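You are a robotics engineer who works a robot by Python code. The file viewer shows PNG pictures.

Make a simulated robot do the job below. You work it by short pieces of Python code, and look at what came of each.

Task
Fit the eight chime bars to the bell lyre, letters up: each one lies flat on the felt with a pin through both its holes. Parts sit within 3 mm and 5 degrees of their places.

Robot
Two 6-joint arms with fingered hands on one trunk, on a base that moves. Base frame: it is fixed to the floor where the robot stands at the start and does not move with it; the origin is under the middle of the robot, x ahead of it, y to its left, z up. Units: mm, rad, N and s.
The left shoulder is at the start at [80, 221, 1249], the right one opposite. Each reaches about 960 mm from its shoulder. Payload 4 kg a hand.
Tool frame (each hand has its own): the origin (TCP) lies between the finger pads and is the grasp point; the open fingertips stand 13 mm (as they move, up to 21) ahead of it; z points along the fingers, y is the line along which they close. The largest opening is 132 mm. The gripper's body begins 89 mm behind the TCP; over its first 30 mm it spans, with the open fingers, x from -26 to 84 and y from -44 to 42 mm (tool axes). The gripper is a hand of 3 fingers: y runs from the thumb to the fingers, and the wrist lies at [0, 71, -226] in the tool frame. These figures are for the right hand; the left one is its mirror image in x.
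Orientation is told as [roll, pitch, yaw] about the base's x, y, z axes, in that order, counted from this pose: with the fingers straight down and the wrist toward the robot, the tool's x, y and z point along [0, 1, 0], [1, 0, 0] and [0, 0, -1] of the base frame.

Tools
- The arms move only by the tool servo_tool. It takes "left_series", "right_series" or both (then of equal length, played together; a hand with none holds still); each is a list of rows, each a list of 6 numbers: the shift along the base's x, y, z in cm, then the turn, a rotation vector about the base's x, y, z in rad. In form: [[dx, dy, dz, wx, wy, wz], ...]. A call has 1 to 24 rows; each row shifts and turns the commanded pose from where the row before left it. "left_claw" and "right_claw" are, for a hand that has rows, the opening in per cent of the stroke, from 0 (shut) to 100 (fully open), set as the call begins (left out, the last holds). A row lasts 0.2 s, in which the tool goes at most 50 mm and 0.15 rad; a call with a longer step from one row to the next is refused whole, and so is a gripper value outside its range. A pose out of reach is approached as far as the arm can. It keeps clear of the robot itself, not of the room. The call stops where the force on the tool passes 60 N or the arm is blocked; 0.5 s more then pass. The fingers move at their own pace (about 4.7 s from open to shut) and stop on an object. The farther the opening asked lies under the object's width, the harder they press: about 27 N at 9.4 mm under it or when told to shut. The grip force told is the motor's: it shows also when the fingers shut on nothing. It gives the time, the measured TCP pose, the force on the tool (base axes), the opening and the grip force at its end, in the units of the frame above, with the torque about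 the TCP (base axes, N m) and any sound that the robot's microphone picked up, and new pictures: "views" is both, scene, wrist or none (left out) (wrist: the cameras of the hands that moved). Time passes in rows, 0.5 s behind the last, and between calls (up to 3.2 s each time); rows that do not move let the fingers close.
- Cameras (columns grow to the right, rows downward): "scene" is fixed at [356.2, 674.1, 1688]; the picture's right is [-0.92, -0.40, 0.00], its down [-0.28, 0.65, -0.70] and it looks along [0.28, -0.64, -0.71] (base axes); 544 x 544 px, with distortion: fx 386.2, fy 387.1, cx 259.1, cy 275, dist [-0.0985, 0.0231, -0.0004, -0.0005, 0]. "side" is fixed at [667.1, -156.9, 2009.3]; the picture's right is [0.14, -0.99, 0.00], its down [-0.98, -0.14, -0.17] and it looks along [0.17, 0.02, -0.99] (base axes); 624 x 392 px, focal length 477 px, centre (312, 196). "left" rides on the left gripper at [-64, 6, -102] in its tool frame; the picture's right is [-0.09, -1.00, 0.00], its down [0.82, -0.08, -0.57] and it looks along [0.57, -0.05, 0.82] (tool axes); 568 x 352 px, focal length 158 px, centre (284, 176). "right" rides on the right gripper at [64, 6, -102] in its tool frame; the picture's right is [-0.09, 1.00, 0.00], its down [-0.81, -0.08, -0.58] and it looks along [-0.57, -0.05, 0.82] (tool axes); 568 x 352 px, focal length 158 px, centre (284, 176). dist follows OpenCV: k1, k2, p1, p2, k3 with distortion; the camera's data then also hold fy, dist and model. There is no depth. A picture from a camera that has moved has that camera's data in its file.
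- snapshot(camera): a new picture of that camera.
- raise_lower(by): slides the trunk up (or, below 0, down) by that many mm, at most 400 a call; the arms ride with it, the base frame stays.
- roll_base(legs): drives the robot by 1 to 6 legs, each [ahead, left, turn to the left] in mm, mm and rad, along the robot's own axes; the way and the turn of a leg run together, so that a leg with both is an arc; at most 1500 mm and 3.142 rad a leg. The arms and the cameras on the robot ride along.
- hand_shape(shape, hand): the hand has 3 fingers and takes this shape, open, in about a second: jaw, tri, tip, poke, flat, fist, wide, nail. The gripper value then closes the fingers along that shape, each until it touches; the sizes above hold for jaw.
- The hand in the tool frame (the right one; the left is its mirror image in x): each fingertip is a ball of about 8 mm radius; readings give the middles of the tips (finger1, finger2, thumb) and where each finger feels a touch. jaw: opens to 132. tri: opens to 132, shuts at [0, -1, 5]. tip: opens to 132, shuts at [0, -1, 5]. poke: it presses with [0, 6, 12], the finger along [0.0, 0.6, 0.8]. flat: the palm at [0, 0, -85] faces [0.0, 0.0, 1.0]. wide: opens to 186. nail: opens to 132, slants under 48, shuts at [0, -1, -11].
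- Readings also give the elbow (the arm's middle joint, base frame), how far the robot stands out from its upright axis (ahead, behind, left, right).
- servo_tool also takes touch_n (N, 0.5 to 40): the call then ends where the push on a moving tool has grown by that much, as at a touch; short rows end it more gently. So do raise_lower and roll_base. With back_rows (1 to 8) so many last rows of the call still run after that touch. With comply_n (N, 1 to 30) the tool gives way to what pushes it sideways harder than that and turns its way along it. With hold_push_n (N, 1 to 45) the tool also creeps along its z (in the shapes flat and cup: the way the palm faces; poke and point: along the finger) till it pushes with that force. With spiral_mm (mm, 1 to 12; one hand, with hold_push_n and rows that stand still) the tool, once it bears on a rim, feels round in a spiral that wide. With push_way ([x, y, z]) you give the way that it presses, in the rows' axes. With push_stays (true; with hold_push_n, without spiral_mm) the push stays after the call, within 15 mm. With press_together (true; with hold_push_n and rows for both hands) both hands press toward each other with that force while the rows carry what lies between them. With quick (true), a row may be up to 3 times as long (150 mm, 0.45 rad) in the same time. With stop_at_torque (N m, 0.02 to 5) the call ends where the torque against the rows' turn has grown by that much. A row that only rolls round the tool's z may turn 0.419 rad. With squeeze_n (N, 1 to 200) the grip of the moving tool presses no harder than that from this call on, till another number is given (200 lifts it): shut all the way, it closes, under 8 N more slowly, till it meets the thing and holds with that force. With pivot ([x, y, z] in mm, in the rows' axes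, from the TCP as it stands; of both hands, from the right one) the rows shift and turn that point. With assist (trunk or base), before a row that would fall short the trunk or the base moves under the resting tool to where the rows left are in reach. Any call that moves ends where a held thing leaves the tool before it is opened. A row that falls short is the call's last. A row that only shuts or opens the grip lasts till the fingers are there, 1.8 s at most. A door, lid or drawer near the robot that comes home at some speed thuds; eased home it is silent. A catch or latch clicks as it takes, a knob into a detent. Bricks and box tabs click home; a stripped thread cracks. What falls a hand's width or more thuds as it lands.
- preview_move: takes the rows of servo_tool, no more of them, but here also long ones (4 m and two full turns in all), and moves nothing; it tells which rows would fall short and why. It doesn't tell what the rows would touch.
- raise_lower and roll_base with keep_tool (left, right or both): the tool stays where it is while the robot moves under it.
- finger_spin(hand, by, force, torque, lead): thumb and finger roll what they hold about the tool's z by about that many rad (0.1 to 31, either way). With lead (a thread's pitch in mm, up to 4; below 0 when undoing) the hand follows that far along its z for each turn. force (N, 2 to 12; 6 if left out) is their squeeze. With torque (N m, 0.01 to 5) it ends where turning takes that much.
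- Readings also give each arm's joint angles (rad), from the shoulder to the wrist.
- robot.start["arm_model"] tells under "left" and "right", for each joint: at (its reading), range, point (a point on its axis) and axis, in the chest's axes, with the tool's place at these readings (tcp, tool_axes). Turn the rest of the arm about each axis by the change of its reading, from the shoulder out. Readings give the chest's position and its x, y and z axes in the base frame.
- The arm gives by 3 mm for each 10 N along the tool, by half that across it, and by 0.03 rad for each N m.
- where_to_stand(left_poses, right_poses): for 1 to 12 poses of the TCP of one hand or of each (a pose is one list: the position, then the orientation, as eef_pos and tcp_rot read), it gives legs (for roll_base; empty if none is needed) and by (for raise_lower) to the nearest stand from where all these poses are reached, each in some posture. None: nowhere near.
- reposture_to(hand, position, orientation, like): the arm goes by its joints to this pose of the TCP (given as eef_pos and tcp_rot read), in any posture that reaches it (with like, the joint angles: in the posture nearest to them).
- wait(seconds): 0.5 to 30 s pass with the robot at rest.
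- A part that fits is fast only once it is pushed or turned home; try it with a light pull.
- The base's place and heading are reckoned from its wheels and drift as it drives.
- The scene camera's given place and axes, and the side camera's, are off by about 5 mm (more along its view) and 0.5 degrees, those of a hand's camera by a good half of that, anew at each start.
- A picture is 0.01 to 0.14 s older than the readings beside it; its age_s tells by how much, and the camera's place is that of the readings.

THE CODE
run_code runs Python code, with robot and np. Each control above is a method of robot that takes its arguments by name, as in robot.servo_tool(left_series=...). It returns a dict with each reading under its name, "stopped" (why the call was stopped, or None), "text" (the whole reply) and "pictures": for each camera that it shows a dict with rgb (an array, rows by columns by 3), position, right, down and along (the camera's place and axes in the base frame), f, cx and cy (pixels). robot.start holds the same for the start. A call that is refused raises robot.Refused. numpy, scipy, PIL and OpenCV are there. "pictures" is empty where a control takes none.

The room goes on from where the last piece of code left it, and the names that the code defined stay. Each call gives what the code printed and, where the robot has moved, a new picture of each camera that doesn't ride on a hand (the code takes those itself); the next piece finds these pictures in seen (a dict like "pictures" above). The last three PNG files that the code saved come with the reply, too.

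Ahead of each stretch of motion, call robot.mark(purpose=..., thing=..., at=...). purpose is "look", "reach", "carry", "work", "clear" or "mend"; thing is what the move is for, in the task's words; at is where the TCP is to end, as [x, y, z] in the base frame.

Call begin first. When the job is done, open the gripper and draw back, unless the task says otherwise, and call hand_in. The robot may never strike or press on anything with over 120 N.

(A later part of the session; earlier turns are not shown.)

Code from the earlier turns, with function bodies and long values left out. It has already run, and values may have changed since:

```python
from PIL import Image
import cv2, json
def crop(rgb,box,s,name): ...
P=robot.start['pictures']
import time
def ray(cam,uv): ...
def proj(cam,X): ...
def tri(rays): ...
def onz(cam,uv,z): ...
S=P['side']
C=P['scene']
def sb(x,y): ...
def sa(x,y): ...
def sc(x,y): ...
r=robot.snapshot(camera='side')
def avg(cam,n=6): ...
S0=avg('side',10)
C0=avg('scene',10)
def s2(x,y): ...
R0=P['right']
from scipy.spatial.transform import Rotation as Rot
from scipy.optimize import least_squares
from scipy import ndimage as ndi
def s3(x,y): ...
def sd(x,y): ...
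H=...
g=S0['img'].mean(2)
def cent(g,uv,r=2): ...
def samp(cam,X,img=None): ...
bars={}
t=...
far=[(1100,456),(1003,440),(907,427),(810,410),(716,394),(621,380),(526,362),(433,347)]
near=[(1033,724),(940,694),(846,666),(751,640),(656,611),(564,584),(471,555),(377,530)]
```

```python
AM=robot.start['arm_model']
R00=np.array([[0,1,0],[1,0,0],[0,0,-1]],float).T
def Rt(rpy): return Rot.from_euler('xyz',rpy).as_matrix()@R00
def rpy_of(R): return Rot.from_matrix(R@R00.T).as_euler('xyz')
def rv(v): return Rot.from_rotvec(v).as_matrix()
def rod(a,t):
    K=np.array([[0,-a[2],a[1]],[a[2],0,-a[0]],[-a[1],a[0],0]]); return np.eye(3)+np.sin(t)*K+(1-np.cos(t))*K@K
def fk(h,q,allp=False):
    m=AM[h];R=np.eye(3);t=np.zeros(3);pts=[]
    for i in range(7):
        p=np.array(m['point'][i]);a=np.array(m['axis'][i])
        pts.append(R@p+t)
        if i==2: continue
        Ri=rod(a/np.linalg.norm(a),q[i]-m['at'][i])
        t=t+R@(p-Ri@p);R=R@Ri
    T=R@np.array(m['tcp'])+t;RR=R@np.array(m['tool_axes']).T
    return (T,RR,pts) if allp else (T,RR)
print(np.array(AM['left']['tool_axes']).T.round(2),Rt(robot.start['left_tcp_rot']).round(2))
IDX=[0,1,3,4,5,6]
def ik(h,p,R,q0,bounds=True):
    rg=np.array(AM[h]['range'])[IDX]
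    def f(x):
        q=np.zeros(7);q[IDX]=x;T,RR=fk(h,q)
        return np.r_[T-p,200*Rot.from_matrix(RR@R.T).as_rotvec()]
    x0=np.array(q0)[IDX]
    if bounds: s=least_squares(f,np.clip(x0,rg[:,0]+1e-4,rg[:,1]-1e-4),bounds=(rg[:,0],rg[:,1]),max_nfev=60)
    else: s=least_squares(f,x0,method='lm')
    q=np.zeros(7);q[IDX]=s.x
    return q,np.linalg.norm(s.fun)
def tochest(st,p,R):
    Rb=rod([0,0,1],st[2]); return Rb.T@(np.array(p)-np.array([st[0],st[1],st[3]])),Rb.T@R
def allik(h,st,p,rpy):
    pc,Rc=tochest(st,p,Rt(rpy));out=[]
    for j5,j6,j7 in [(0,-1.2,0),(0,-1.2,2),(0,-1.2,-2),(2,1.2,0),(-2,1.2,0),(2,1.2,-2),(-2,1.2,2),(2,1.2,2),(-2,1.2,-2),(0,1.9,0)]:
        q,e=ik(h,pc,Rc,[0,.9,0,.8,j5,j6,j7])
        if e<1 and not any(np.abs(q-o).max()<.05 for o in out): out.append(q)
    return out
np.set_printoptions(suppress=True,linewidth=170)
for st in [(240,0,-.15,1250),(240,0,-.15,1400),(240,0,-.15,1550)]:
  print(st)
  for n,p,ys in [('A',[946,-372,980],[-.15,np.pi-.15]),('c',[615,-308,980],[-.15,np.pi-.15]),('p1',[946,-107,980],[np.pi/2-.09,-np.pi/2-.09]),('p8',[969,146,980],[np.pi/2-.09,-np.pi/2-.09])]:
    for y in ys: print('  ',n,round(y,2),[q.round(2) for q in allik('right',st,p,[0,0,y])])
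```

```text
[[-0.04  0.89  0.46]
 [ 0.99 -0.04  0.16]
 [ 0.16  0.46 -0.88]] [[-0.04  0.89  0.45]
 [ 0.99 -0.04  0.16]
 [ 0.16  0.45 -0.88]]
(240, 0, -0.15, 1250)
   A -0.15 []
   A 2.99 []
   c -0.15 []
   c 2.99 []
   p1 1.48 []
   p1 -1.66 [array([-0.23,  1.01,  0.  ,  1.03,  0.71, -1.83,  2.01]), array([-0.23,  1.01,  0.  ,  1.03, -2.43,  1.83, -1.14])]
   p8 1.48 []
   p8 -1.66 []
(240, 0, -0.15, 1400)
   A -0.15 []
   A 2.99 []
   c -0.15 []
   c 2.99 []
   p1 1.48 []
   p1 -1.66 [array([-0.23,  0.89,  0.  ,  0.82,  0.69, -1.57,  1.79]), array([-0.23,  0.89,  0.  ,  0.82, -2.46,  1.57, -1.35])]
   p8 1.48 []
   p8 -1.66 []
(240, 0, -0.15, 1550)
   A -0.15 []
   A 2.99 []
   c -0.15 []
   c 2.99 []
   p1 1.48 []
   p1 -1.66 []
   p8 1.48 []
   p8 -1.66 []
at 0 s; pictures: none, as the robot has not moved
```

```python
# foot rail: intersect the planes from two cameras
def plane(cam,a,b):
    o,d1=ray(cam,a);_,d2=ray(cam,b);n=np.cross(d1,d2);n/=np.linalg.norm(n);return n,n@o
n1,c1=plane(C0,s2(400,1075),s2(820,400));n2,c2=plane(R0,s2(672,0),s2(598,480))
for y in (0,-300,-600): print('rail',np.linalg.solve(np.array([n1,n2,[0,1,0]]),[c1,c2,y]).round())
crop(C0['rgb'],(320,380,544,544),5,'a.png')
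crop(R0['rgb'],(170,0,400,130),6,'b.png')
crop(C0['rgb'],(120,360,320,520),6,'c.png')
nn=np.array([np.cos(-.148),np.sin(-.148)]);tt=np.array([-nn[1],nn[0]])
railp=np.array([527,-150.])
def stand(s,hd,z,gap=55):
    a=hd+.148; ext=125*(abs(np.cos(a))+abs(np.sin(a)))+125
    p=railp+tt*s-nn*(ext+gap); return (p[0],p[1],hd,z)
rg=np.array(AM['left']['range'])
tg=[('A',[946,-372,975],np.pi-.156,2.7),('A',[946,-372,1040],np.pi-.156,2.7),('c',[615,-308,975],np.pi-.13,2.7),('c',[615,-308,1040],np.pi-.13,2.7),('p1',[946,-107,975],-1.665,1.6),('p8',[969,146,975],-1.665,1.9),('p8',[969,146,1040],-1.665,1.9)]
for hd in (-.148,-.6,-1.0):
  for s in (-200,-120,-40,40):
    for z in (1250,1330,1400):
        st=stand(s,hd,z);qs=[];es=[]
        for n,p,y,j7 in tg:
            q,e=ik('left',*tochest(st,p,Rt([0,0,y])),[0,.9,0,.9,.4,-1.4,j7],bounds=False);qs.append(q);es.append(e)
        qs=np.array(qs)
        if max(es)<1: print(np.round(st,2),qs.min(0).round(2),qs.max(0).round(2))
```

```text
rail [569.   0. 119.]
rail [ 412. -300.  666.]
rail [ 255. -600. 1212.]
[ 195.84 -302.84   -0.15 1250.  ] [-0.55  0.29  0.    0.87 -0.78 -2.27  3.28] [ 0.4   1.17  0.    2.45 -0.18 -1.45  4.38]
[ 195.84 -302.84   -0.15 1330.  ] [-0.55  0.08  0.    0.77 -0.74 -2.03  3.38] [ 0.4   1.06  0.    2.43 -0.18 -1.29  4.49]
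[ 195.84 -302.84   -0.15 1400.  ] [-0.55 -0.05  0.    0.57 -0.71 -1.81  3.41] [ 0.4   1.01  0.    2.37 -0.18 -1.13  4.61]
[ 207.64 -223.71   -0.15 1250.  ] [-0.74  0.37  0.    1.04 -0.8  -2.21  3.4 ] [ 0.29  1.09  0.    2.3  -0.25 -1.39  4.47]
[ 207.64 -223.71   -0.15 1330.  ] [-0.74  0.19  0.    0.96 -0.75 -2.01  3.5 ] [ 0.29  0.98  0.    2.28 -0.25 -1.23  4.59]
[ 207.64 -223.71   -0.15 1400.  ] [-0.74  0.07  0.    0.82 -0.71 -1.83  3.54] [ 0.29  0.91  0.    2.22 -0.26 -1.06  4.71]
[ 219.44 -144.59   -0.15 1250.  ] [-0.88  0.47  0.    0.75 -0.8  -2.14  3.53] [ 0.17  1.22  0.    2.11 -0.32 -1.27  4.59]
[ 219.44 -144.59   -0.15 1330.  ] [-0.88  0.31  0.    0.63 -0.74 -1.99  3.65] [ 0.17  1.12  0.    2.09 -0.33 -1.11  4.72]
[ 219.44 -144.59   -0.15 1400.  ] [-0.88  0.21  0.    0.21 -0.71 -1.86  3.71] [ 0.17  1.19  0.    2.03 -0.35 -0.81  4.84]
[ 154.26 -296.64   -0.6  1250.  ] [-0.01  0.17  0.    1.   -0.45 -4.63  0.88] [ 0.96  1.11  0.    2.66  2.52 -1.59  3.32]
[ 154.26 -296.64   -0.6  1330.  ] [-0.01 -0.08  0.    0.92 -0.34 -4.76  0.96] [ 0.96  1.    0.    2.63  2.52 -1.42  3.44]
[ 154.26 -296.64   -0.6  1400.  ] [-0.01 -0.24  0.    0.77 -0.31 -4.91  1.05] [ 0.96  0.93  0.    2.55  2.52 -1.26  3.52]
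[ 166.06 -217.51   -0.6  1250.  ] [-0.25  0.25  0.    1.23 -0.62 -4.48  0.89] [ 0.85  1.    0.    2.52  2.47 -1.56  3.44]
[ 166.06 -217.51   -0.6  1330.  ] [-0.25  0.03  0.    1.16 -0.51 -4.61  0.97] [ 0.85  0.89  0.    2.5   2.49 -1.4   3.59]
[ 166.06 -217.51   -0.6  1400.  ] [-0.25 -0.11  0.    1.04 -0.46 -4.74  1.06] [ 0.85  0.81  0.    2.43  8.69 -1.24  7.69]
[ 177.85 -138.39   -0.6  1250.  ] [-0.43  0.35  0.    1.24 -0.71 -4.36  0.91] [ 0.73  1.    0.    2.34  2.41 -1.5   3.56]
[ 177.85 -138.39   -0.6  1330.  ] [-0.43  0.16  0.    1.17 -0.61 -4.49  1.01] [ 0.73  0.88  0.    2.33  8.63 -1.35  7.68]
[ 177.85 -138.39   -0.6  1400.  ] [-0.43  0.03  0.    1.06 -0.56 -4.61  1.11] [ 0.73  0.8   0.    2.26 11.83 -1.19 10.94]
[ 189.65  -59.26   -0.6  1250.  ] [-0.55  0.46  0.    0.98 -0.73 -4.26  0.95] [ 0.59  1.12  0.    2.13  2.35 -1.41  3.68]
[ 189.65  -59.26   -0.6  1330.  ] [-0.55  0.3   0.    0.9  -0.66 -4.38  1.06] [ 0.59  1.01  0.    2.12 11.78 -1.26 10.95]
[ 189.65  -59.26   -0.6  1400.  ] [-0.55  0.19  0.    0.75 -0.61 -4.5   1.17] [ 0.59  0.94  0.    2.06  5.56 -1.09  4.79]
[ 145.02 -295.26   -1.   1250.  ] [ 0.67  0.06  0.    0.95 -0.23 -4.72  0.81] [ 1.49  1.13  0.    2.85  2.57 -1.7   3.2 ]
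[ 145.02 -295.26   -1.   1330.  ] [ 0.68 -0.27  0.    0.87 -0.15 -4.86  0.88] [ 1.49  1.02  0.    2.81  2.57 -1.52  3.26]
[ 145.02 -295.26   -1.   1400.  ] [ 0.68 -0.44  0.    0.7  -0.13 -5.01  0.96] [ 1.49  0.96  0.    2.72  2.57 -1.35  3.3 ]
[ 156.82 -216.14   -1.   1250.  ] [ 0.3   0.11  0.    1.24 -0.6  -4.55  0.79] [ 1.39  1.    0.    2.76  2.52 -1.68  3.33]
[ 156.82 -216.14   -1.   1330.  ] [ 0.3  -0.18  0.    1.18 -0.43 -4.68  0.87] [ 1.39  0.88  0.    2.73  2.53 -1.51  3.5 ]
[ 156.82 -216.14   -1.   1400.  ] [ 0.3  -0.34  0.    1.06 -0.37 -4.81  0.95] [ 1.39  0.8   0.    2.65  2.53 -1.34  3.6 ]
[ 168.61 -137.01   -1.   1250.  ] [ 0.03  0.2   0.    1.43 -0.76 -4.41  0.79] [ 1.27  0.91  0.    2.61  2.46 -1.65  3.45]
[ 168.61 -137.01   -1.   1330.  ] [ 0.03 -0.04  0.    1.37 -0.6  -4.54  0.89] [ 1.27  0.78  0.    2.59  2.48 -1.48  3.65]
[ 168.61 -137.01   -1.   1400.  ] [ 0.03 -0.19  0.    1.27 -0.53 -4.67  0.98] [ 1.27  0.69  0.    2.51  2.49 -1.32  3.78]
[ 180.41  -57.88   -1.   1250.  ] [-0.13  0.31  0.    1.42 -0.82 -4.3   0.81] [ 1.14  0.91  0.    2.42  2.39 -1.6   3.58]
[ 180.41  -57.88   -1.   1330.  ] [-0.13  0.11  0.    1.36 -0.69 -4.43  0.93] [ 1.14  0.79  0.    2.4   2.43 -1.44  3.76]
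[ 180.41  -57.88   -1.   1400.  ] [-0.13 -0.02  0.    1.27 -0.62 -4.55  1.04] [ 1.14  0.7   0.    2.33  2.45 -1.29  3.9 ]
at 0 s; pictures: a.png, b.png, c.png
```

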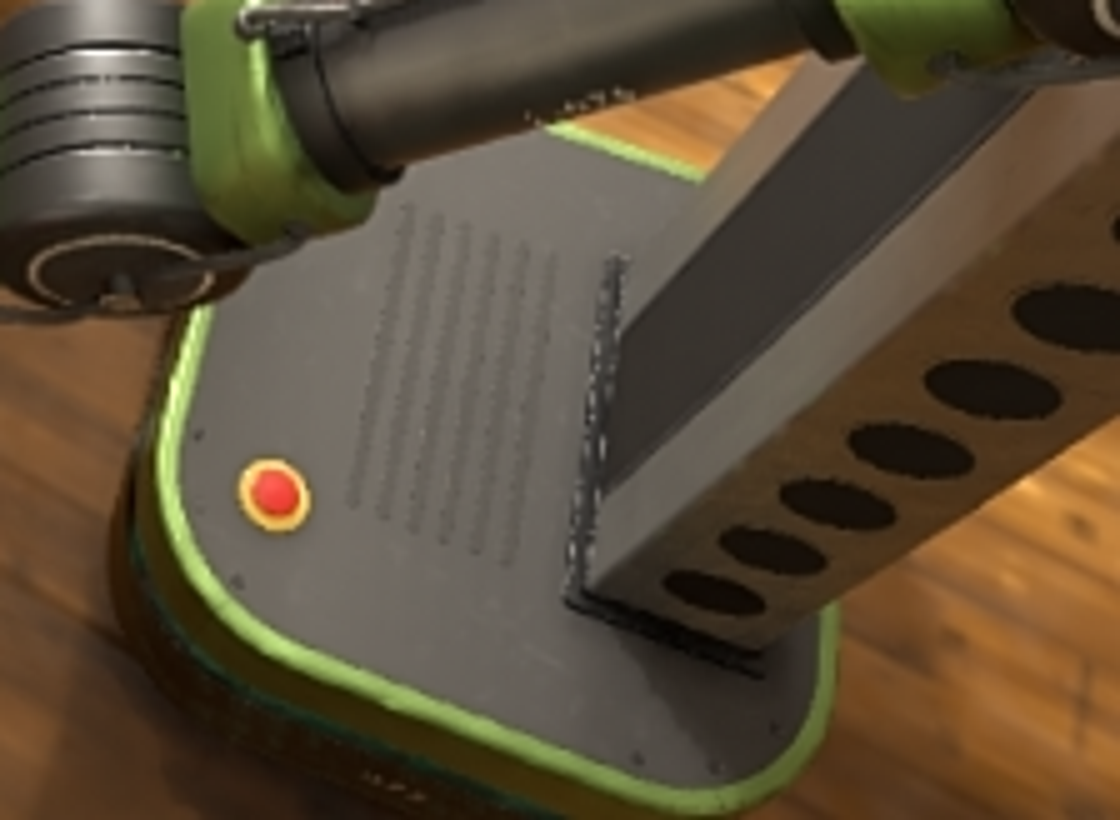

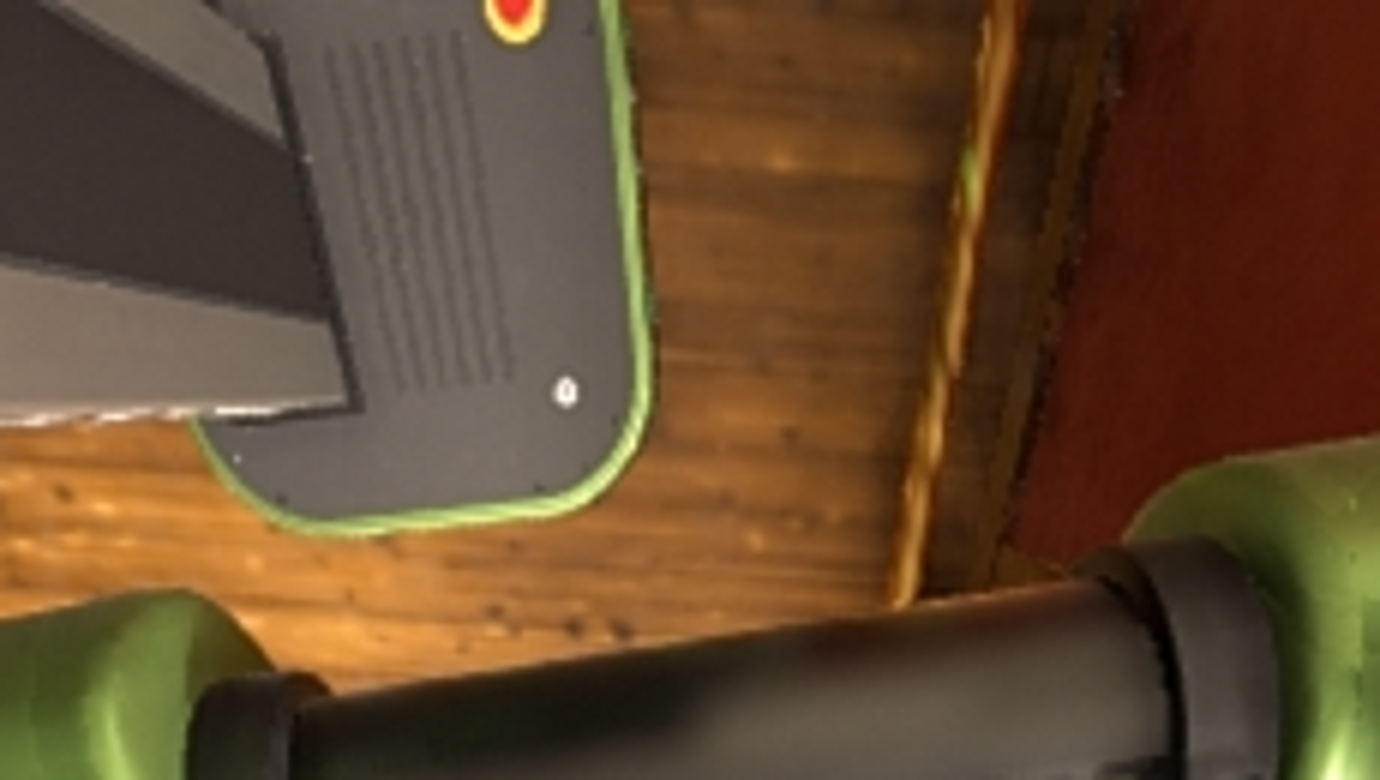

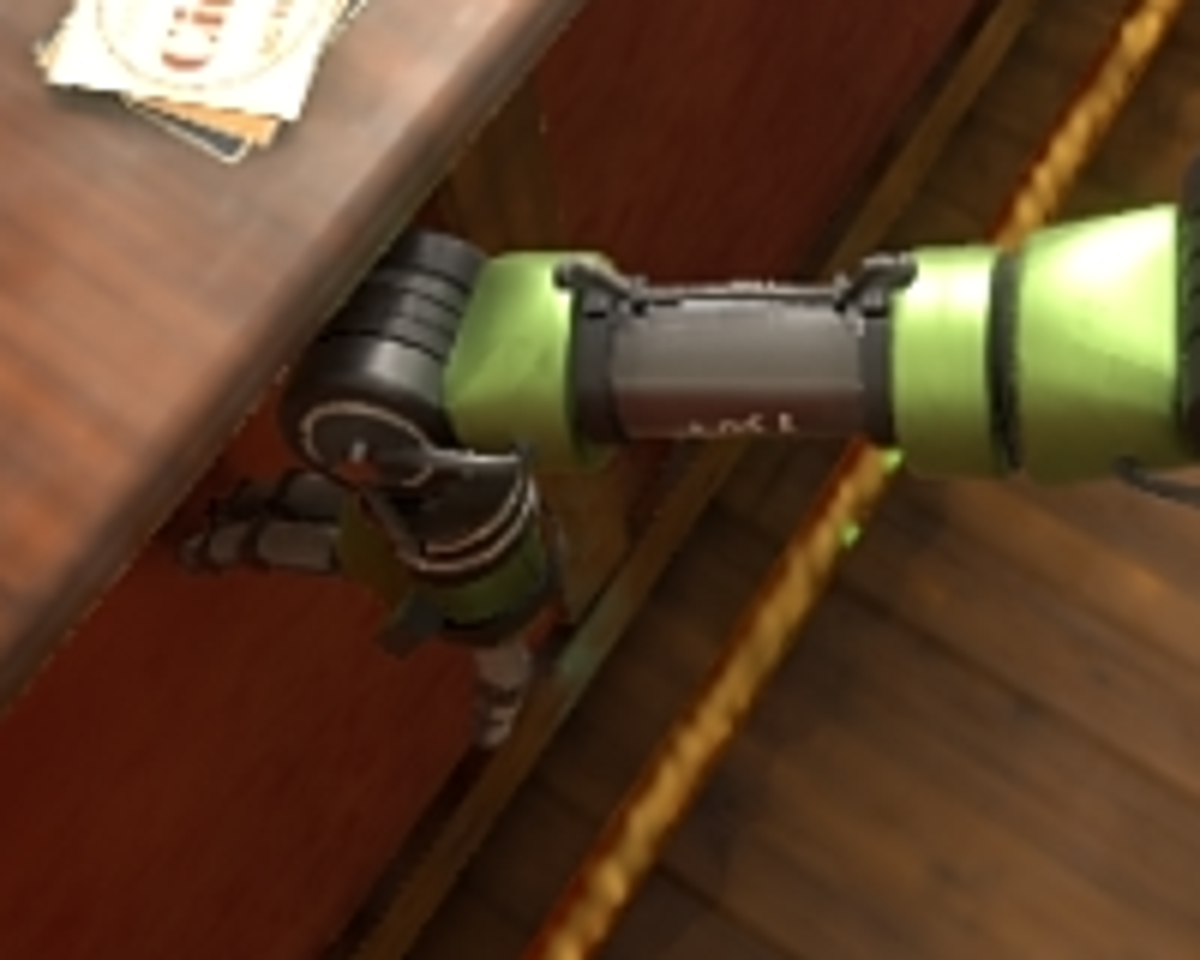

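```python
from scipy.interpolate import CubicSpline, PchipInterpolator
ST=(190,-225,-.148,1400)
for n,p,y,j7 in tg:
    q,e=ik('left',*tochest(ST,p,Rt([0,0,y])),[0,.9,0,.9,-.4,-1.4,-j7]);print(n,q.round(2),round(e,1))
q0=np.array(robot.start['left_joint angles'])
q2,e=ik('left',*tochest(ST,[680,-215,1110],Rt([0,0,-2.95])),[0,.9,0,.9,-.4,-1.4,-2.5]);print(q2.round(2),e)
q1=np.array([.25,.12,0,1.15,-.25,-1.6,-.6])
sp=CubicSpline([0,.33,1],[q0,q1,q2],bc_type='natural')
ch=np.array(robot.start['chest position'])
edge=np.array([579,-130.])@nn
poses=[]
for s in np.linspace(0,1,25):
    q=sp(s);T,R,pts=fk('left',q,True);T=T+ch
    poses.append((T,R))
    op=max(20,82-s*4.8/4.7*66)
    hp=[T+R@np.array(v) for v in [(0,op,13),(0,-op,13),(-84,0,-100),(0,46,-100),(0,-46,-100)]]
    w=pts[5]+ch
    print(round(s,2),q.round(2),T.round(),[(int(edge-p[:2]@nn),int(p[2])) for p in hp],int(edge-w[:2]@nn-45),int(w[2]))
def rows_of(poses):
    return [list(np.r_[(b[0]-a[0])/10,Rot.from_matrix(b[1]@a[1].T).as_rotvec()]) for a,b in zip(poses[:-1],poses[1:])]
rows=rows_of(poses);A=np.array(rows);print(np.linalg.norm(A[:,:3],axis=1).max(),np.linalg.norm(A[:,3:],axis=1).max())
print(robot.preview_move(left_series=rows)['text'])
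```

```text
A [-0.39  0.96  0.    0.68 -0.29 -0.99 -2.69] 0.0
A [-0.39  0.97  0.    0.84 -0.26 -1.16 -2.74] 0.0
c [-0.7   0.1   0.    2.1  -0.44 -1.63 -2.58] 0.0
c [-0.7   0.2   0.    2.19 -0.45 -1.81 -2.66] 0.0
p1 [-0.09  0.9   0.    0.79 -0.7  -1.76 -1.54] 0.0
p8 [ 0.29  0.95  0.    0.69 -0.68 -1.48 -1.8 ] 0.0
p8 [ 0.29  0.96  0.    0.85 -0.68 -1.61 -1.91] 0.0
[-0.44  0.36  0.    2.24 -0.52 -2.   -2.73] 2.9854179587581054e-13
0.0 [ 0.31  0.7   0.    0.66 -0.22 -1.54 -0.22] [687. 443. 650.] [(-100, 675), (44, 601), (4, 723), (-20, 758), (60, 716)] -34 879
0.04 [ 0.31  0.61  0.    0.73 -0.22 -1.54 -0.26] [655. 429. 617.] [(-69, 638), (73, 571), (34, 693), (5, 725), (88, 686)] -10 848
0.08 [ 0.31  0.52  0.    0.79 -0.22 -1.55 -0.29] [622. 414. 587.] [(-37, 605), (103, 545), (66, 666), (33, 696), (118, 660)] 13 820
0.12 [ 0.3   0.44  0.    0.85 -0.22 -1.55 -0.33] [588. 399. 562.] [(-4, 576), (132, 522), (99, 644), (62, 670), (147, 637)] 39 795
0.17 [ 0.3   0.36  0.    0.91 -0.23 -1.56 -0.37] [556. 384. 541.] [(27, 552), (160, 504), (130, 626), (89, 649), (175, 618)] 63 775
0.21 [ 0.29  0.29  0.    0.97 -0.23 -1.57 -0.42] [526. 368. 525.] [(57, 534), (186, 490), (160, 613), (114, 633), (201, 604)] 86 760
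0.25 [ 0.28  0.22  0.    1.03 -0.24 -1.58 -0.47] [500. 352. 514.] [(83, 521), (207, 482), (187, 604), (136, 623), (223, 595)] 105 750
0.29 [ 0.27  0.16  0.    1.09 -0.24 -1.59 -0.53] [479. 337. 509.] [(105, 514), (223, 478), (210, 601), (153, 617), (240, 591)] 121 745
0.33 [ 0.25  0.12  0.    1.16 -0.25 -1.6  -0.61] [463. 322. 509.] [(122, 513), (232, 479), (229, 603), (166, 618), (251, 591)] 133 745
0.38 [ 0.23  0.08  0.    1.22 -0.26 -1.62 -0.69] [454. 308. 515.] [(133, 518), (235, 485), (243, 610), (173, 623), (256, 597)] 140 750
0.42 [ 0.2   0.05  0.    1.28 -0.27 -1.63 -0.78] [451. 294. 525.] [(139, 528), (232, 496), (251, 621), (175, 633), (254, 606)] 141 761
0.46 [ 0.17  0.03  0.    1.35 -0.28 -1.65 -0.88] [452. 279. 539.] [(141, 542), (224, 511), (256, 636), (173, 648), (247, 620)] 139 775
0.5 [ 0.14  0.02  0.    1.41 -0.3  -1.67 -0.99] [456. 265. 558.] [(141, 560), (211, 529), (256, 654), (168, 667), (235, 637)] 134 793
0.54 [ 0.1   0.02  0.    1.48 -0.31 -1.69 -1.11] [464. 250. 580.] [(138, 582), (196, 552), (253, 676), (161, 689), (219, 658)] 126 815
0.58 [ 0.06  0.03  0.    1.55 -0.33 -1.72 -1.23] [472. 234. 605.] [(134, 607), (179, 578), (247, 700), (152, 714), (200, 683)] 117 841
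0.62 [ 0.02  0.04  0.    1.62 -0.34 -1.74 -1.36] [481. 218. 634.] [(130, 634), (161, 607), (238, 727), (144, 743), (179, 711)] 107 869
0.67 [-0.03  0.06  0.    1.68 -0.36 -1.77 -1.5 ] [490. 201. 665.] [(126, 664), (144, 640), (228, 757), (136, 774), (157, 743)] 98 900
0.71 [-0.07  0.09  0.    1.75 -0.38 -1.8  -1.64] [498. 184. 698.] [(123, 697), (128, 674), (216, 789), (129, 807), (136, 778)] 91 934
0.75 [-0.12  0.12  0.    1.82 -0.4  -1.82 -1.79] [504. 166. 734.] [(120, 730), (115, 711), (204, 824), (125, 842), (117, 815)] 86 969
0.79 [-0.17  0.15  0.    1.89 -0.42 -1.85 -1.94] [507. 150. 771.] [(119, 765), (104, 750), (193, 861), (123, 879), (100, 854)] 84 1006
0.83 [-0.23  0.19  0.    1.96 -0.44 -1.88 -2.09] [508. 133. 809.] [(119, 801), (98, 790), (182, 899), (125, 916), (87, 895)] 87 1043
0.88 [-0.28  0.23  0.    2.03 -0.46 -1.91 -2.25] [507. 118. 847.] [(121, 838), (95, 830), (173, 939), (130, 953), (78, 937)] 94 1080
0.92 [-0.33  0.27  0.    2.1  -0.48 -1.94 -2.41] [502. 104. 885.] [(124, 874), (97, 869), (167, 979), (138, 989), (74, 978)] 105 1117
0.96 [-0.39  0.31  0.    2.17 -0.5  -1.97 -2.57] [495.  92. 922.] [(131, 910), (99, 908), (163, 1019), (149, 1025), (76, 1019)] 120 1151
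1.0 [-0.44  0.36  0.    2.24 -0.52 -2.   -2.73] [486.  82. 959.] [(140, 945), (105, 945), (162, 1058), (163, 1058), (82, 1058)] 140 1184
4.825632997631852 0.17563400504706514
every row is in reach
left fingertips at the last pose, as now bent (base frame): [[413.0, 69.0, 950.0], [420.0, 46.0, 950.0], [557.0, 107.0, 951.0]]
at 0 s; pictures: scene, side
```

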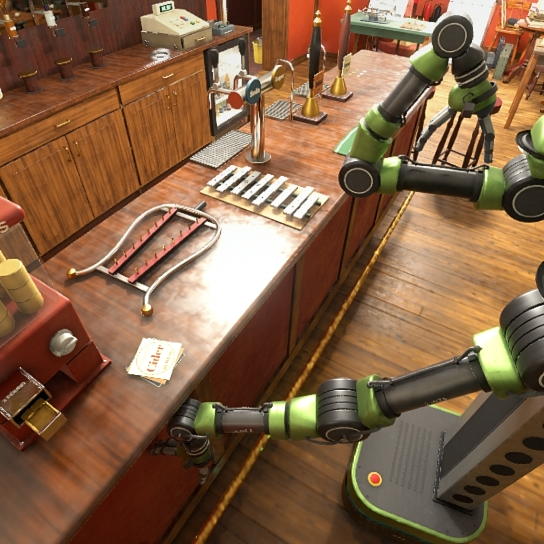

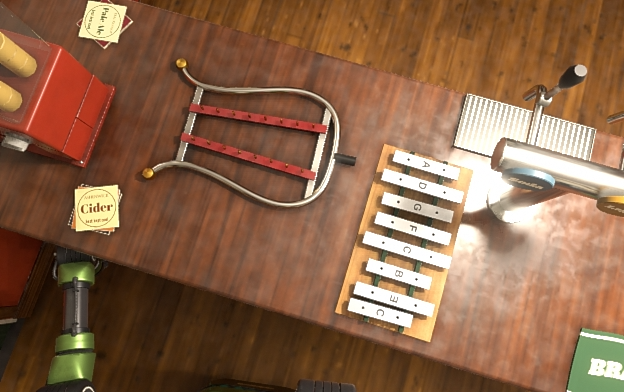

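```python
def resample(fn,nmax=24,mm=46,rad=.142,nmin=1):
    ss=np.linspace(0,1,200);ps=[fn(s) for s in ss];A=np.array(rows_of(ps))
    c=np.r_[0,np.cumsum(np.maximum(np.linalg.norm(A[:,:3],axis=1)*10/mm,np.linalg.norm(A[:,3:],axis=1)/rad)+1e-9)]
    n=max(nmin,int(np.ceil(c[-1])));assert n<=nmax,n
    return [fn(s) for s in np.interp(np.linspace(0,c[-1],n+1),c,ss)]
q2,e=ik('left',*tochest(ST,[700,-250,1085],Rt([0,0,-3.05])),[0,.9,0,.9,-.4,-1.4,-2.5]);print(q2.round(2),e)
q1=np.array([.22,.22,0,1.35,-.27,-1.72,-.75])
sp=CubicSpline([0,.36,1],[q0,q1,q2],bc_type='natural')
def f(s):
    T,R=fk('left',sp(s));return T+ch,R
worst=[]
for s in np.linspace(0,1,25):
    T,R,pts=fk('left',sp(s),True);T=T+ch;op=max(32,82-s*4.4/4.7*66)
    hp=[T+R@np.array(v) for v in [(0,op,13),(0,-op,13),(-84,0,-100),(0,46,-100),(0,-46,-100)]];w=pts[5]+ch
    print(round(s,2),T.round(),min(int(edge-p[:2]@nn) for p in hp),int(edge-w[:2]@nn-45),int(w[2]))
    if s>.4: worst.append(min([edge-p[:2]@nn for p in hp]+[edge-w[:2]@nn-45]))
rows=rows_of(resample(f));pv=robot.preview_move(left_series=rows)['text'];print(len(rows),pv)
LOG=[]
def show(r):
    global last
    last=r;LOG.append({k:v for k,v in r.items() if k!='pictures'})
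    print('stopped',r['stopped'],'t',r.get('t'),'pos',r['left_eef_pos'],'rot',r['left_tcp_rot'],'F',r['left_force'],'M',r['left_moment'],'open',r['left_opening'],'gf',r['left_gripper_force'])
    return r
if min(worst)>35 and pv.startswith('every'):
    robot.mark(purpose='reach',thing='chime bar C (the longest)',at=[754,-350,980])
    r=show(robot.servo_tool(left_series=rows,left_claw=25));print(r['text'])
    if not r['stopped']:
        r=show(robot.raise_lower(by=1400-r['chest position'][2]));print(r['text'])
```

```text
[-0.47  0.36  0.    2.12 -0.46 -1.88 -2.71] 5.288231872947923e-13
0.0 [687. 443. 650.] -100 -34 879
0.04 [671. 432. 638.] -85 -20 867
0.08 [655. 421. 627.] -68 -6 858
0.12 [637. 409. 619.] -51 7 850
0.17 [621. 397. 612.] -34 21 844
0.21 [605. 384. 609.] -17 35 841
0.25 [590. 370. 608.] -2 47 841
0.29 [578. 355. 611.] 10 57 844
0.33 [568. 340. 616.] 21 65 849
0.38 [561. 323. 624.] 31 71 858
0.42 [556. 305. 635.] 38 75 869
0.46 [553. 287. 649.] 44 76 882
0.5 [551. 267. 664.] 49 76 898
0.54 [550. 247. 682.] 54 75 915
0.58 [549. 226. 701.] 59 73 934
0.62 [548. 206. 721.] 65 71 954
0.67 [546. 185. 742.] 71 69 975
0.71 [544. 165. 764.] 75 69 997
0.75 [541. 146. 787.] 70 69 1020
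0.79 [537. 127. 810.] 67 71 1043
0.83 [533. 109. 834.] 59 75 1067
0.88 [528.  93. 858.] 53 81 1090
0.92 [523.  78. 883.] 49 90 1114
0.96 [517.  64. 908.] 48 101 1137
1.0 [511.  51. 934.] 51 114 1159
22 every row is in reach
left fingertips at the last pose, as now bent (base frame): [[437.0, 44.0, 924.0], [442.0, 21.0, 924.0], [584.0, 68.0, 926.0]]
stopped None t 5.5 pos [513.3, 49.6, 929.1] rot [-0.004, 0.008, -2.898] F [-0.1, -0.1, -0.3] M [-0.02, -0.02, 0.03] open 34.6 gf 0.1
t: 5.5
left_eef_pos: [513.3, 49.6, 929.1]
left_tcp_rot: [-0.004, 0.008, -2.898]
left_force: [-0.1, -0.1, -0.3]
left_moment: [-0.02, -0.02, 0.03]
left_opening: 34.6
left_gripper_force: 0.1
left_shape: jaw
left_fingertips: [[-12.0, 24.6, 5.1], [12.1, 24.0, 4.7], [0.0, -25.6, 4.0]]
left_joint angles: [-0.485, 0.354, 0.0, 2.122, -0.471, -1.874, -2.7]
left_elbow: [227.8, 144.7, 907.8]
right_eef_pos: [267.5, -211.5, 1300.4]
right_tcp_rot: [-0.001, 0.002, 0.0]
right_force: [1.0, -0.3, 0.1]
right_moment: [-0.01, -0.01, 0.0]
right_opening: 131.7
right_gripper_force: 0.1
right_shape: jaw
right_fingertips: [[11.8, 74.0, 5.6], [-11.6, 74.4, 4.4], [-0.1, -75.2, 4.1]]
right_joint angles: [-0.04, 1.353, 0.0, 2.257, -0.028, 1.977, 0.019]
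right_elbow: [452.3, -207.1, 1206.0]
left joints allow a turn about the tool's z of: [0.349, -0.349]
trunk travel left (down, up): [-501.0, 339.0]
robot x, y, heading: [5.6, 1.7, 0.003]
stands out: [580.0, 290.0, 317.0, 296.0]
chest position: [4.1, 0.5, 1247.8]
chest axes: [[1.0, 0.0, -0.0027], [0.0, 1.0, 0.0005], [0.0027, -0.0005, 1.0]]
stopped None t 8.1 pos [511.9, 48.7, 1081.4] rot [-0.004, 0.008, -2.898] F [-0.8, 0.5, 0.0] M [0.0, -0.04, 0.0] open 34.6 gf 0.0
t: 8.1
left_eef_pos: [511.9, 48.7, 1081.4]
left_tcp_rot: [-0.004, 0.008, -2.898]
left_force: [-0.8, 0.5, 0.0]
left_moment: [0.0, -0.04, 0.0]
left_opening: 34.6
left_gripper_force: 0.0
left_shape: jaw
left_fingertips: [[-12.0, 24.6, 5.1], [12.1, 24.0, 4.7], [0.0, -25.6, 4.0]]
left_joint angles: [-0.485, 0.353, 0.0, 2.126, -0.471, -1.876, -2.7]
left_elbow: [227.5, 140.8, 1061.3]
right_eef_pos: [267.9, -211.7, 1451.1]
right_tcp_rot: [-0.001, 0.002, 0.0]
right_force: [0.4, 0.6, 0.6]
right_moment: [-0.01, 0.0, 0.0]
right_opening: 131.7
right_gripper_force: 0.1
right_shape: jaw
right_fingertips: [[11.8, 74.0, 5.6], [-11.6, 74.4, 4.4], [-0.1, -75.2, 4.1]]
right_joint angles: [-0.038, 1.351, 0.0, 2.258, -0.026, 1.977, 0.019]
right_elbow: [451.2, -206.9, 1351.7]
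trunk travel left (down, up): [-653.0, 187.0]
robot x, y, heading: [5.6, 1.7, 0.003]
stands out: [580.0, 290.0, 317.0, 296.0]
chest position: [4.0, -0.6, 1399.8]
chest axes: [[1.0, 0.0, -0.003], [0.0, 1.0, 0.0005], [0.003, -0.0005, 1.0]]
at 8 s; pictures: scene, side
```

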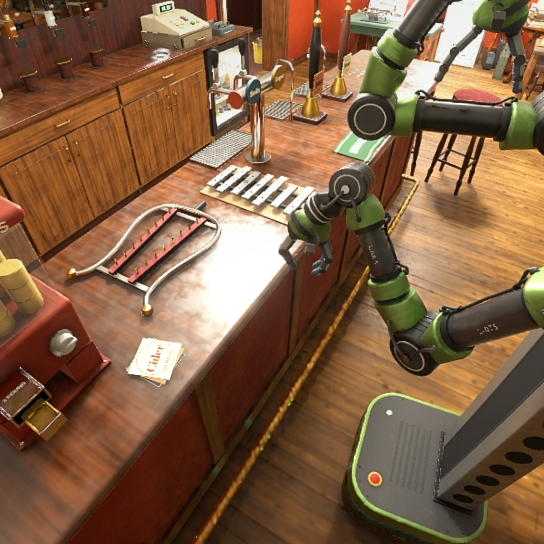

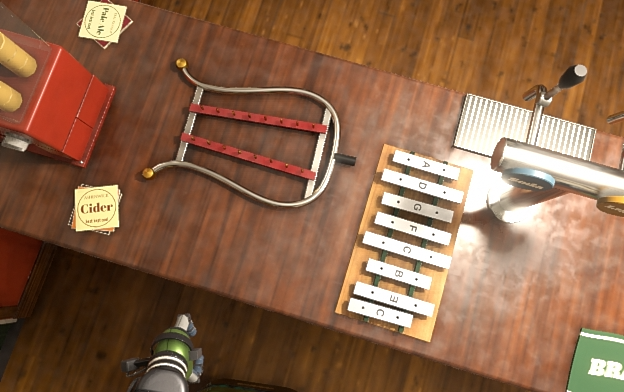

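```python
L0=avg('left',2);Image.fromarray(L0['rgb']).resize((1704,1056),Image.BICUBIC).save('a.png')
im=np.array(Image.open('a.png'))
for z,col in ((150,(0,255,0)),(250,(0,255,255))):
    a,b=onz(C0,s2(400,1075),z),onz(C0,s2(820,400),z)
    for t in np.linspace(.1,.8,15):
        u=(proj(L0,a+(b-a)*t)+.5)*3;cv2.circle(im,(int(u[0]),int(u[1])),3,col,-1)
for y in np.linspace(-250,250,11):
    u=(proj(L0,[295,y,60])+.5)*3;cv2.circle(im,(int(u[0]),int(u[1])),3,(255,0,255),-1)
Image.fromarray(im).save('a.png')
```

```text
at 8 s; pictures: a.png
```

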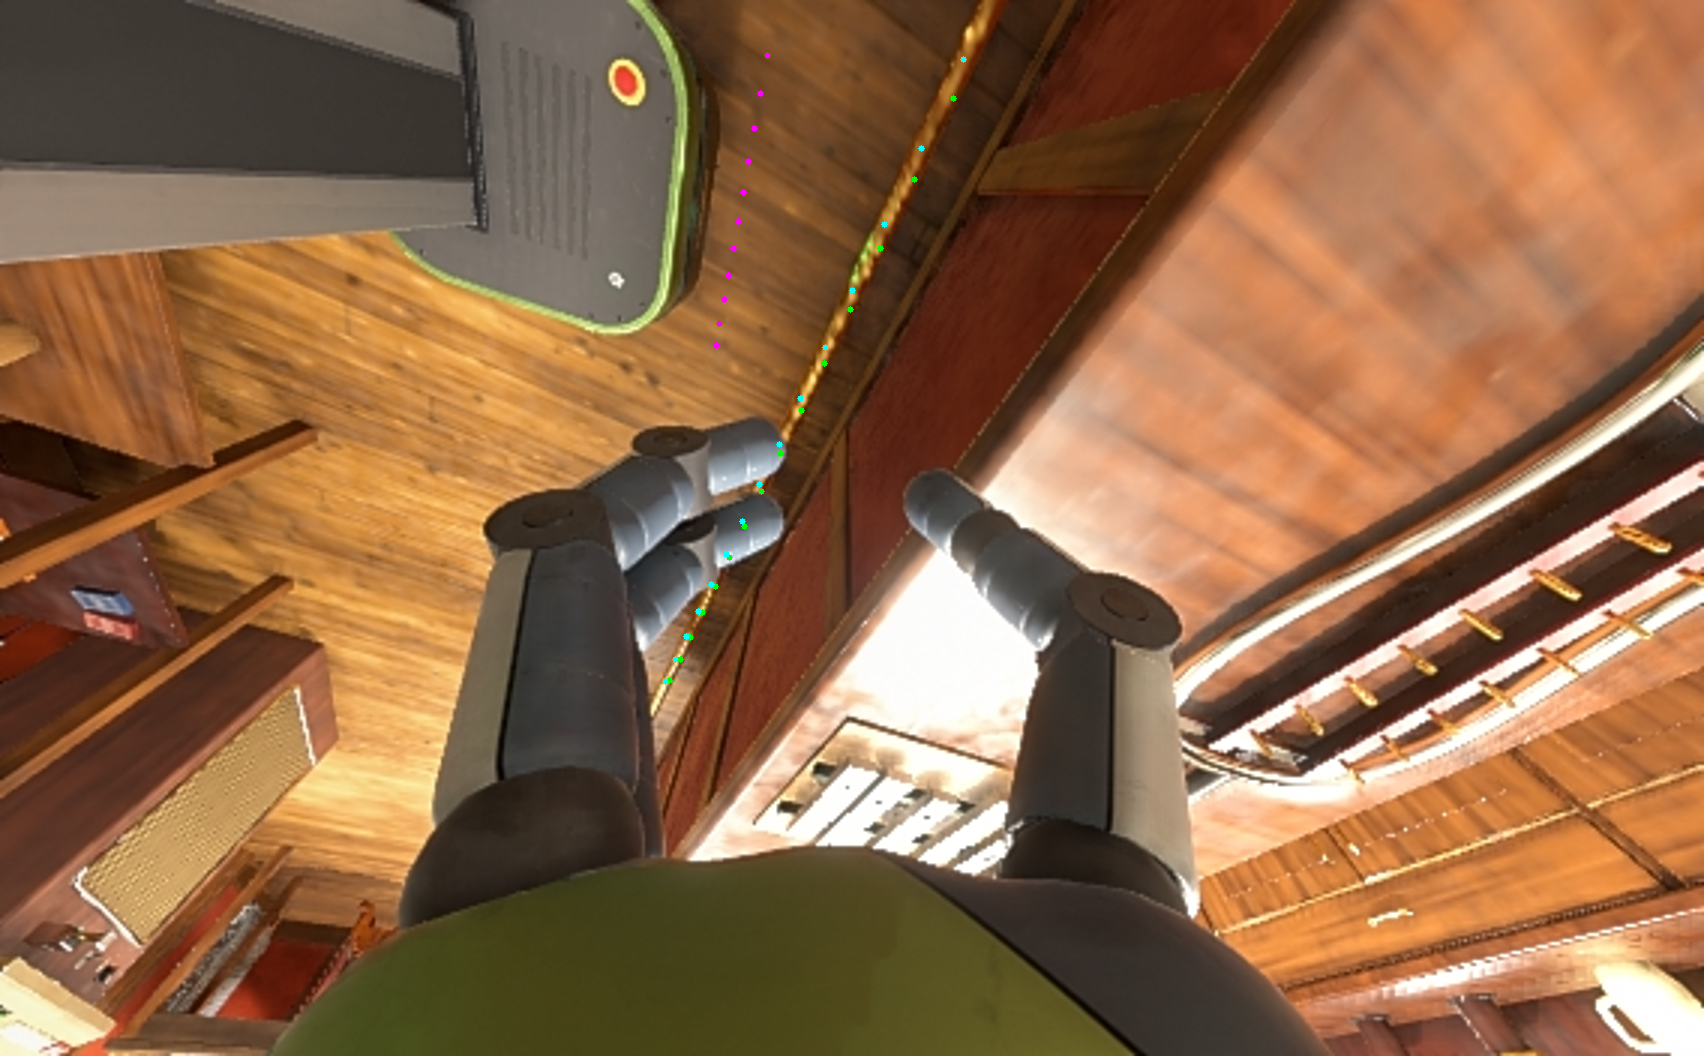

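```python
th=-.151;v=rod([0,0,1],-th/2-.003)@np.array([198-5.6,-225-1.7,0])
r=show(robot.roll_base(legs=[[v[0],v[1],th]]));print(r['text'])
V=[]
def look(n=3,name='a.png',s=3):
    c=avg('left',n);c['tcp']=np.array(last['left_eef_pos']);c['rot']=np.array(last['left_tcp_rot']);c['tips']=last['left_fingertips'];c['q']=last['left_joint angles'];V.append(c)
    if name: Image.fromarray(c['rgb']).resize((568*s,352*s),Image.BICUBIC).save(name)
    return c
c=look()
```

```text
stopped None t 10.3 pos [705.8, -253.6, 1082.3] rot [-0.001, 0.009, -3.052] F [-0.7, 0.3, 0.8] M [-0.03, 0.0, 0.01] open 34.6 gf 0.0
t: 10.3
left_eef_pos: [705.8, -253.6, 1082.3]
left_tcp_rot: [-0.001, 0.009, -3.052]
left_force: [-0.7, 0.3, 0.8]
left_moment: [-0.03, 0.0, 0.01]
left_opening: 34.6
left_gripper_force: 0.0
left_shape: jaw
left_fingertips: [[-12.0, 24.6, 5.1], [12.1, 24.0, 4.7], [0.0, -25.6, 4.0]]
left_joint angles: [-0.485, 0.353, 0.0, 2.129, -0.473, -1.878, -2.702]
left_elbow: [440.3, -118.1, 1060.6]
right_eef_pos: [422.6, -474.4, 1452.9]
right_tcp_rot: [-0.004, 0.0, -0.152]
right_force: [0.4, 0.0, 0.1]
right_moment: [0.0, 0.02, 0.02]
right_opening: 131.7
right_gripper_force: 0.1
right_shape: jaw
right_fingertips: [[11.8, 74.0, 5.6], [-11.6, 74.4, 4.4], [-0.1, -75.2, 4.1]]
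right_joint angles: [-0.042, 1.354, 0.0, 2.258, -0.028, 1.974, 0.021]
right_elbow: [609.0, -499.9, 1354.7]
trunk travel left (down, up): [-653.0, 187.0]
robot x, y, heading: [194.4, -228.1, -0.155]
stands out: [577.0, 290.0, 320.0, 293.0]
chest position: [195.6, -225.4, 1400.2]
chest axes: [[0.9885, -0.1515, -0.0011], [0.1515, 0.9885, -0.0015], [0.0013, 0.0013, 1.0]]
at 10 s; pictures: scene, side, a.png
```

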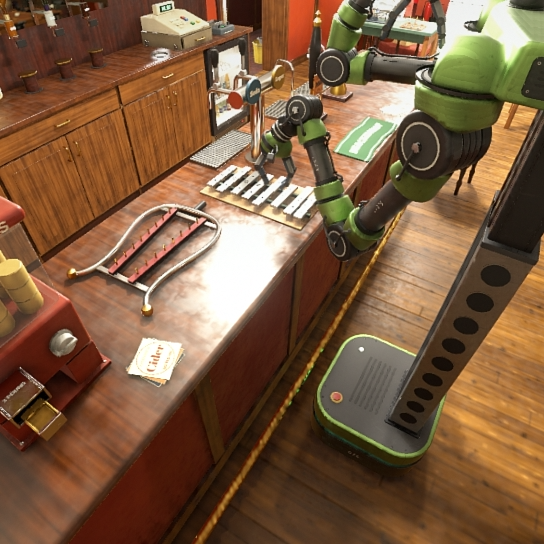

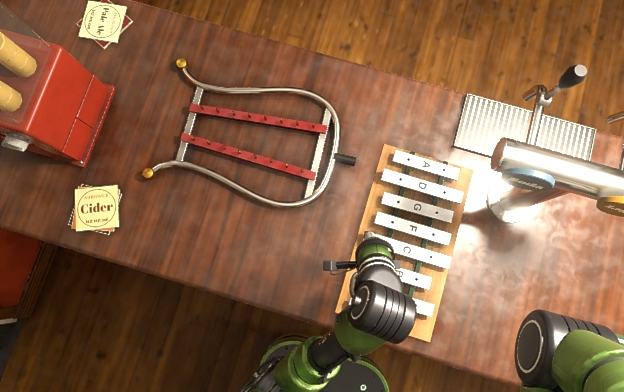

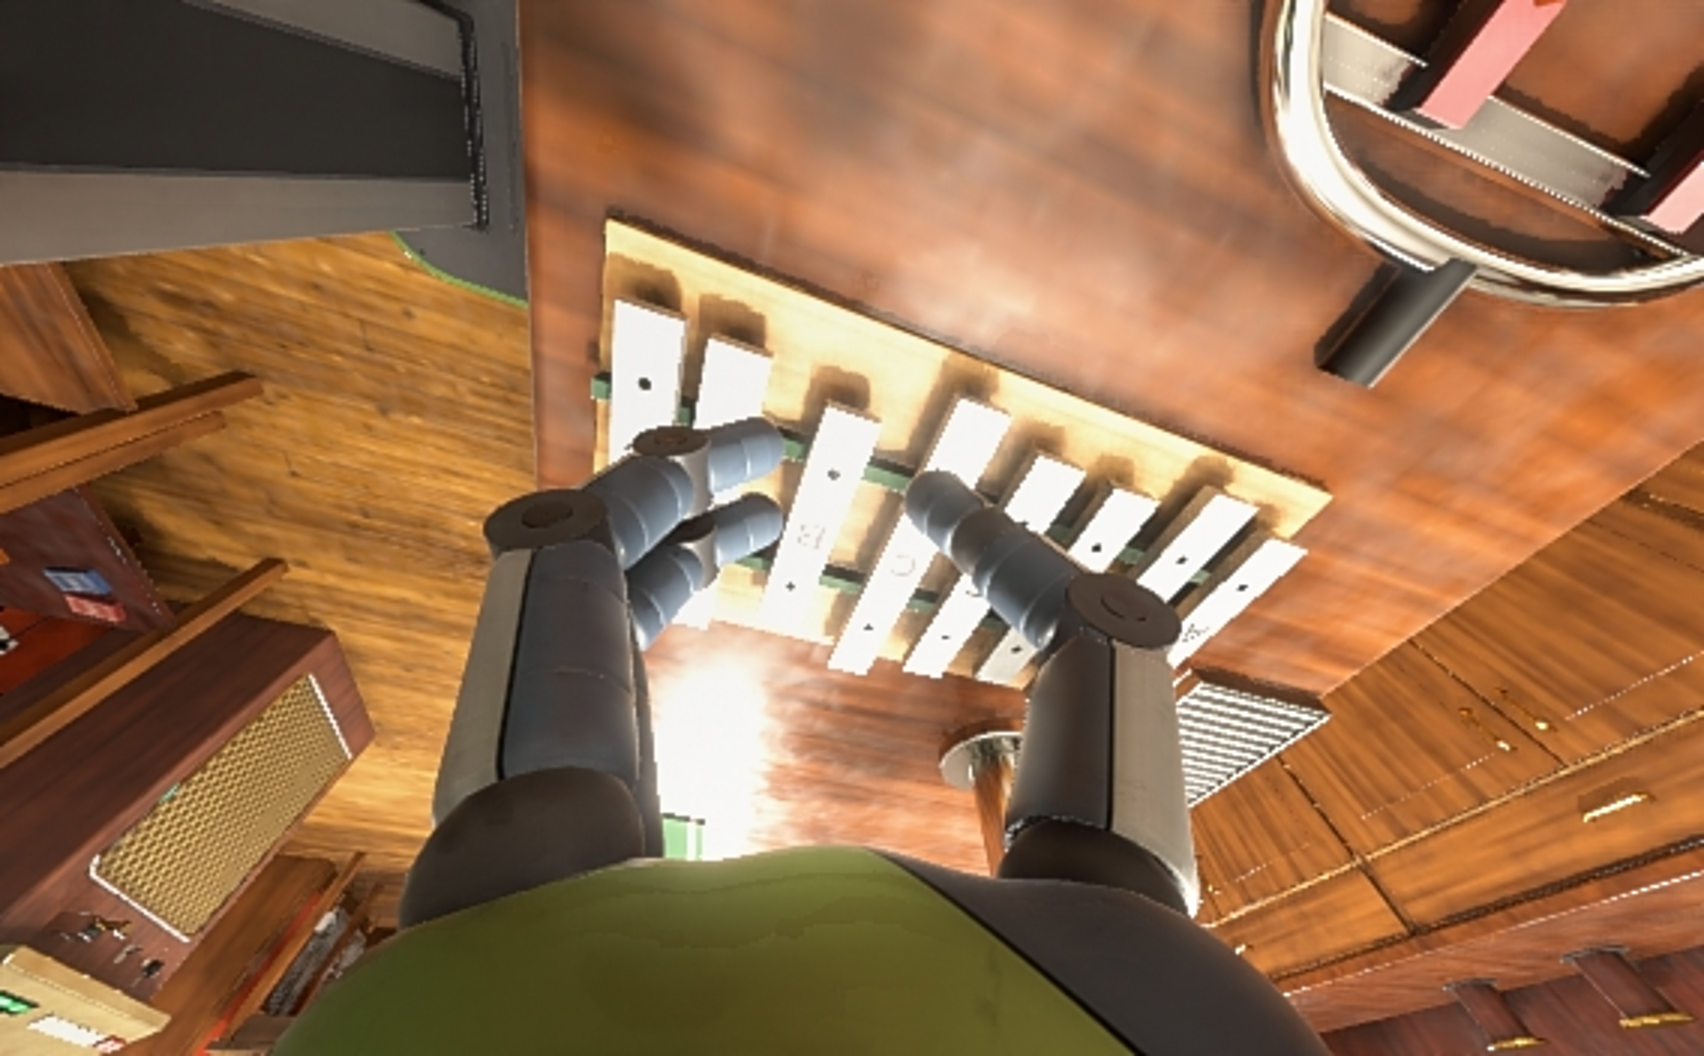

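```python
c=V[0];g=c['img'].mean(2)
obs0={('c',0):(645,383),('B',0):(833,474),('B',1):(790,586),('C',1):(869,628),('F',1):(946,637),('G',1):(1018,649),('G',0):(1097,547),('D',0):(1182,560),('A',0):(1242,587)}
for (k,i),p in obs0.items():
    uv=cent(g,s3(*p),3);X=onz(c,uv,979);b=bars[k];Y=b['c']+b['d']*b['L']/2*(1-2*i)
    print(k,i,uv.round(2),X.round(1),(X-Y).round(1),tri([ray(c,uv),ray(S0,b['uv'][i])])[0].round(1))
R=Rt(c['rot']);print('cam in tool',R.T@(c['position']-c['tcp']),R.T@c['right'],R.T@c['down'],R.T@c['along'])
s=8;box=(200,110,350,210)
im=np.array(Image.fromarray(c['rgb']).crop(box).resize((150*s,100*s),Image.BICUBIC))
im0=np.array(Image.fromarray(L0['rgb']).crop(box).resize((150*s,100*s),Image.BICUBIC))
def sph(c,X,r,n=40):
    d=X-c['position'];D=np.linalg.norm(d);d/=D;a=np.cross(d,c['right']);a/=np.linalg.norm(a);b=np.cross(d,a);t=np.linspace(0,2*np.pi,n)[:,None];al=np.arcsin(r/D)
    return proj(c,c['position']+100*(d*np.cos(al)+np.sin(al)*(a*np.cos(t)+b*np.sin(t))))
for t in c['tips']:
    for u in sph(c,c['tcp']+R@np.array(t),8):
        u=(u+.5-box[:2])*s
        for I in (im,im0): cv2.circle(I,(int(u[0]),int(u[1])),2,(0,255,0),-1)
Image.fromarray(im).save('a.png');Image.fromarray(im0).save('b.png')
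```

```text
c 0 [214.42 127.53] [ 618.4 -273.   979. ] [-1.6 -1.6  0. ] [ 620.3 -270.9  984.2]
B 0 [277.35 157.76] [ 705.6 -302.2  979. ] [-1.2 -1.8  0. ] [ 706.  -299.9  983.3]
B 1 [263.05 195.02] [ 692.9 -378.2  979. ] [-1.6 -1.7  0. ] [ 693.6 -376.   981.5]
C 1 [289.   208.77] [ 743.7 -403.7  979. ] [-2.1 -1.1  0. ] [ 744.6 -402.6  979.8]
F 1 [314.74 212.  ] [ 793.3 -403.8  979. ] [-1.2 -0.8  0. ] [ 793.8 -403.2  979.3]
G 1 [338.54 215.94] [ 841.8 -406.5  979. ] [-1.2 -0.7  0. ] [ 842.4 -406.2  978.9]
G 0 [365.1  182.26] [ 853.8 -321.4  979. ] [-1.1 -1.2  0. ] [ 854.4 -320.9  978.9]
D 0 [393.46 186.35] [ 904.7 -321.   979. ] [-1.2 -1.6  0. ] [ 905.5 -320.3  978.7]
A 0 [413.6  195.46] [ 951.3 -333.4  979. ] [-1.5 -1.2  0. ] [ 952.6 -333.1  978.3]
cam in tool [ -63.18806532    6.17277813 -101.19651779] [-0.09379793 -0.99562251  0.00045429] [ 0.81432444 -0.07705073 -0.57534443] [ 0.57286688 -0.0535982   0.81784307]
at 10 s; pictures: a.png, b.png
```

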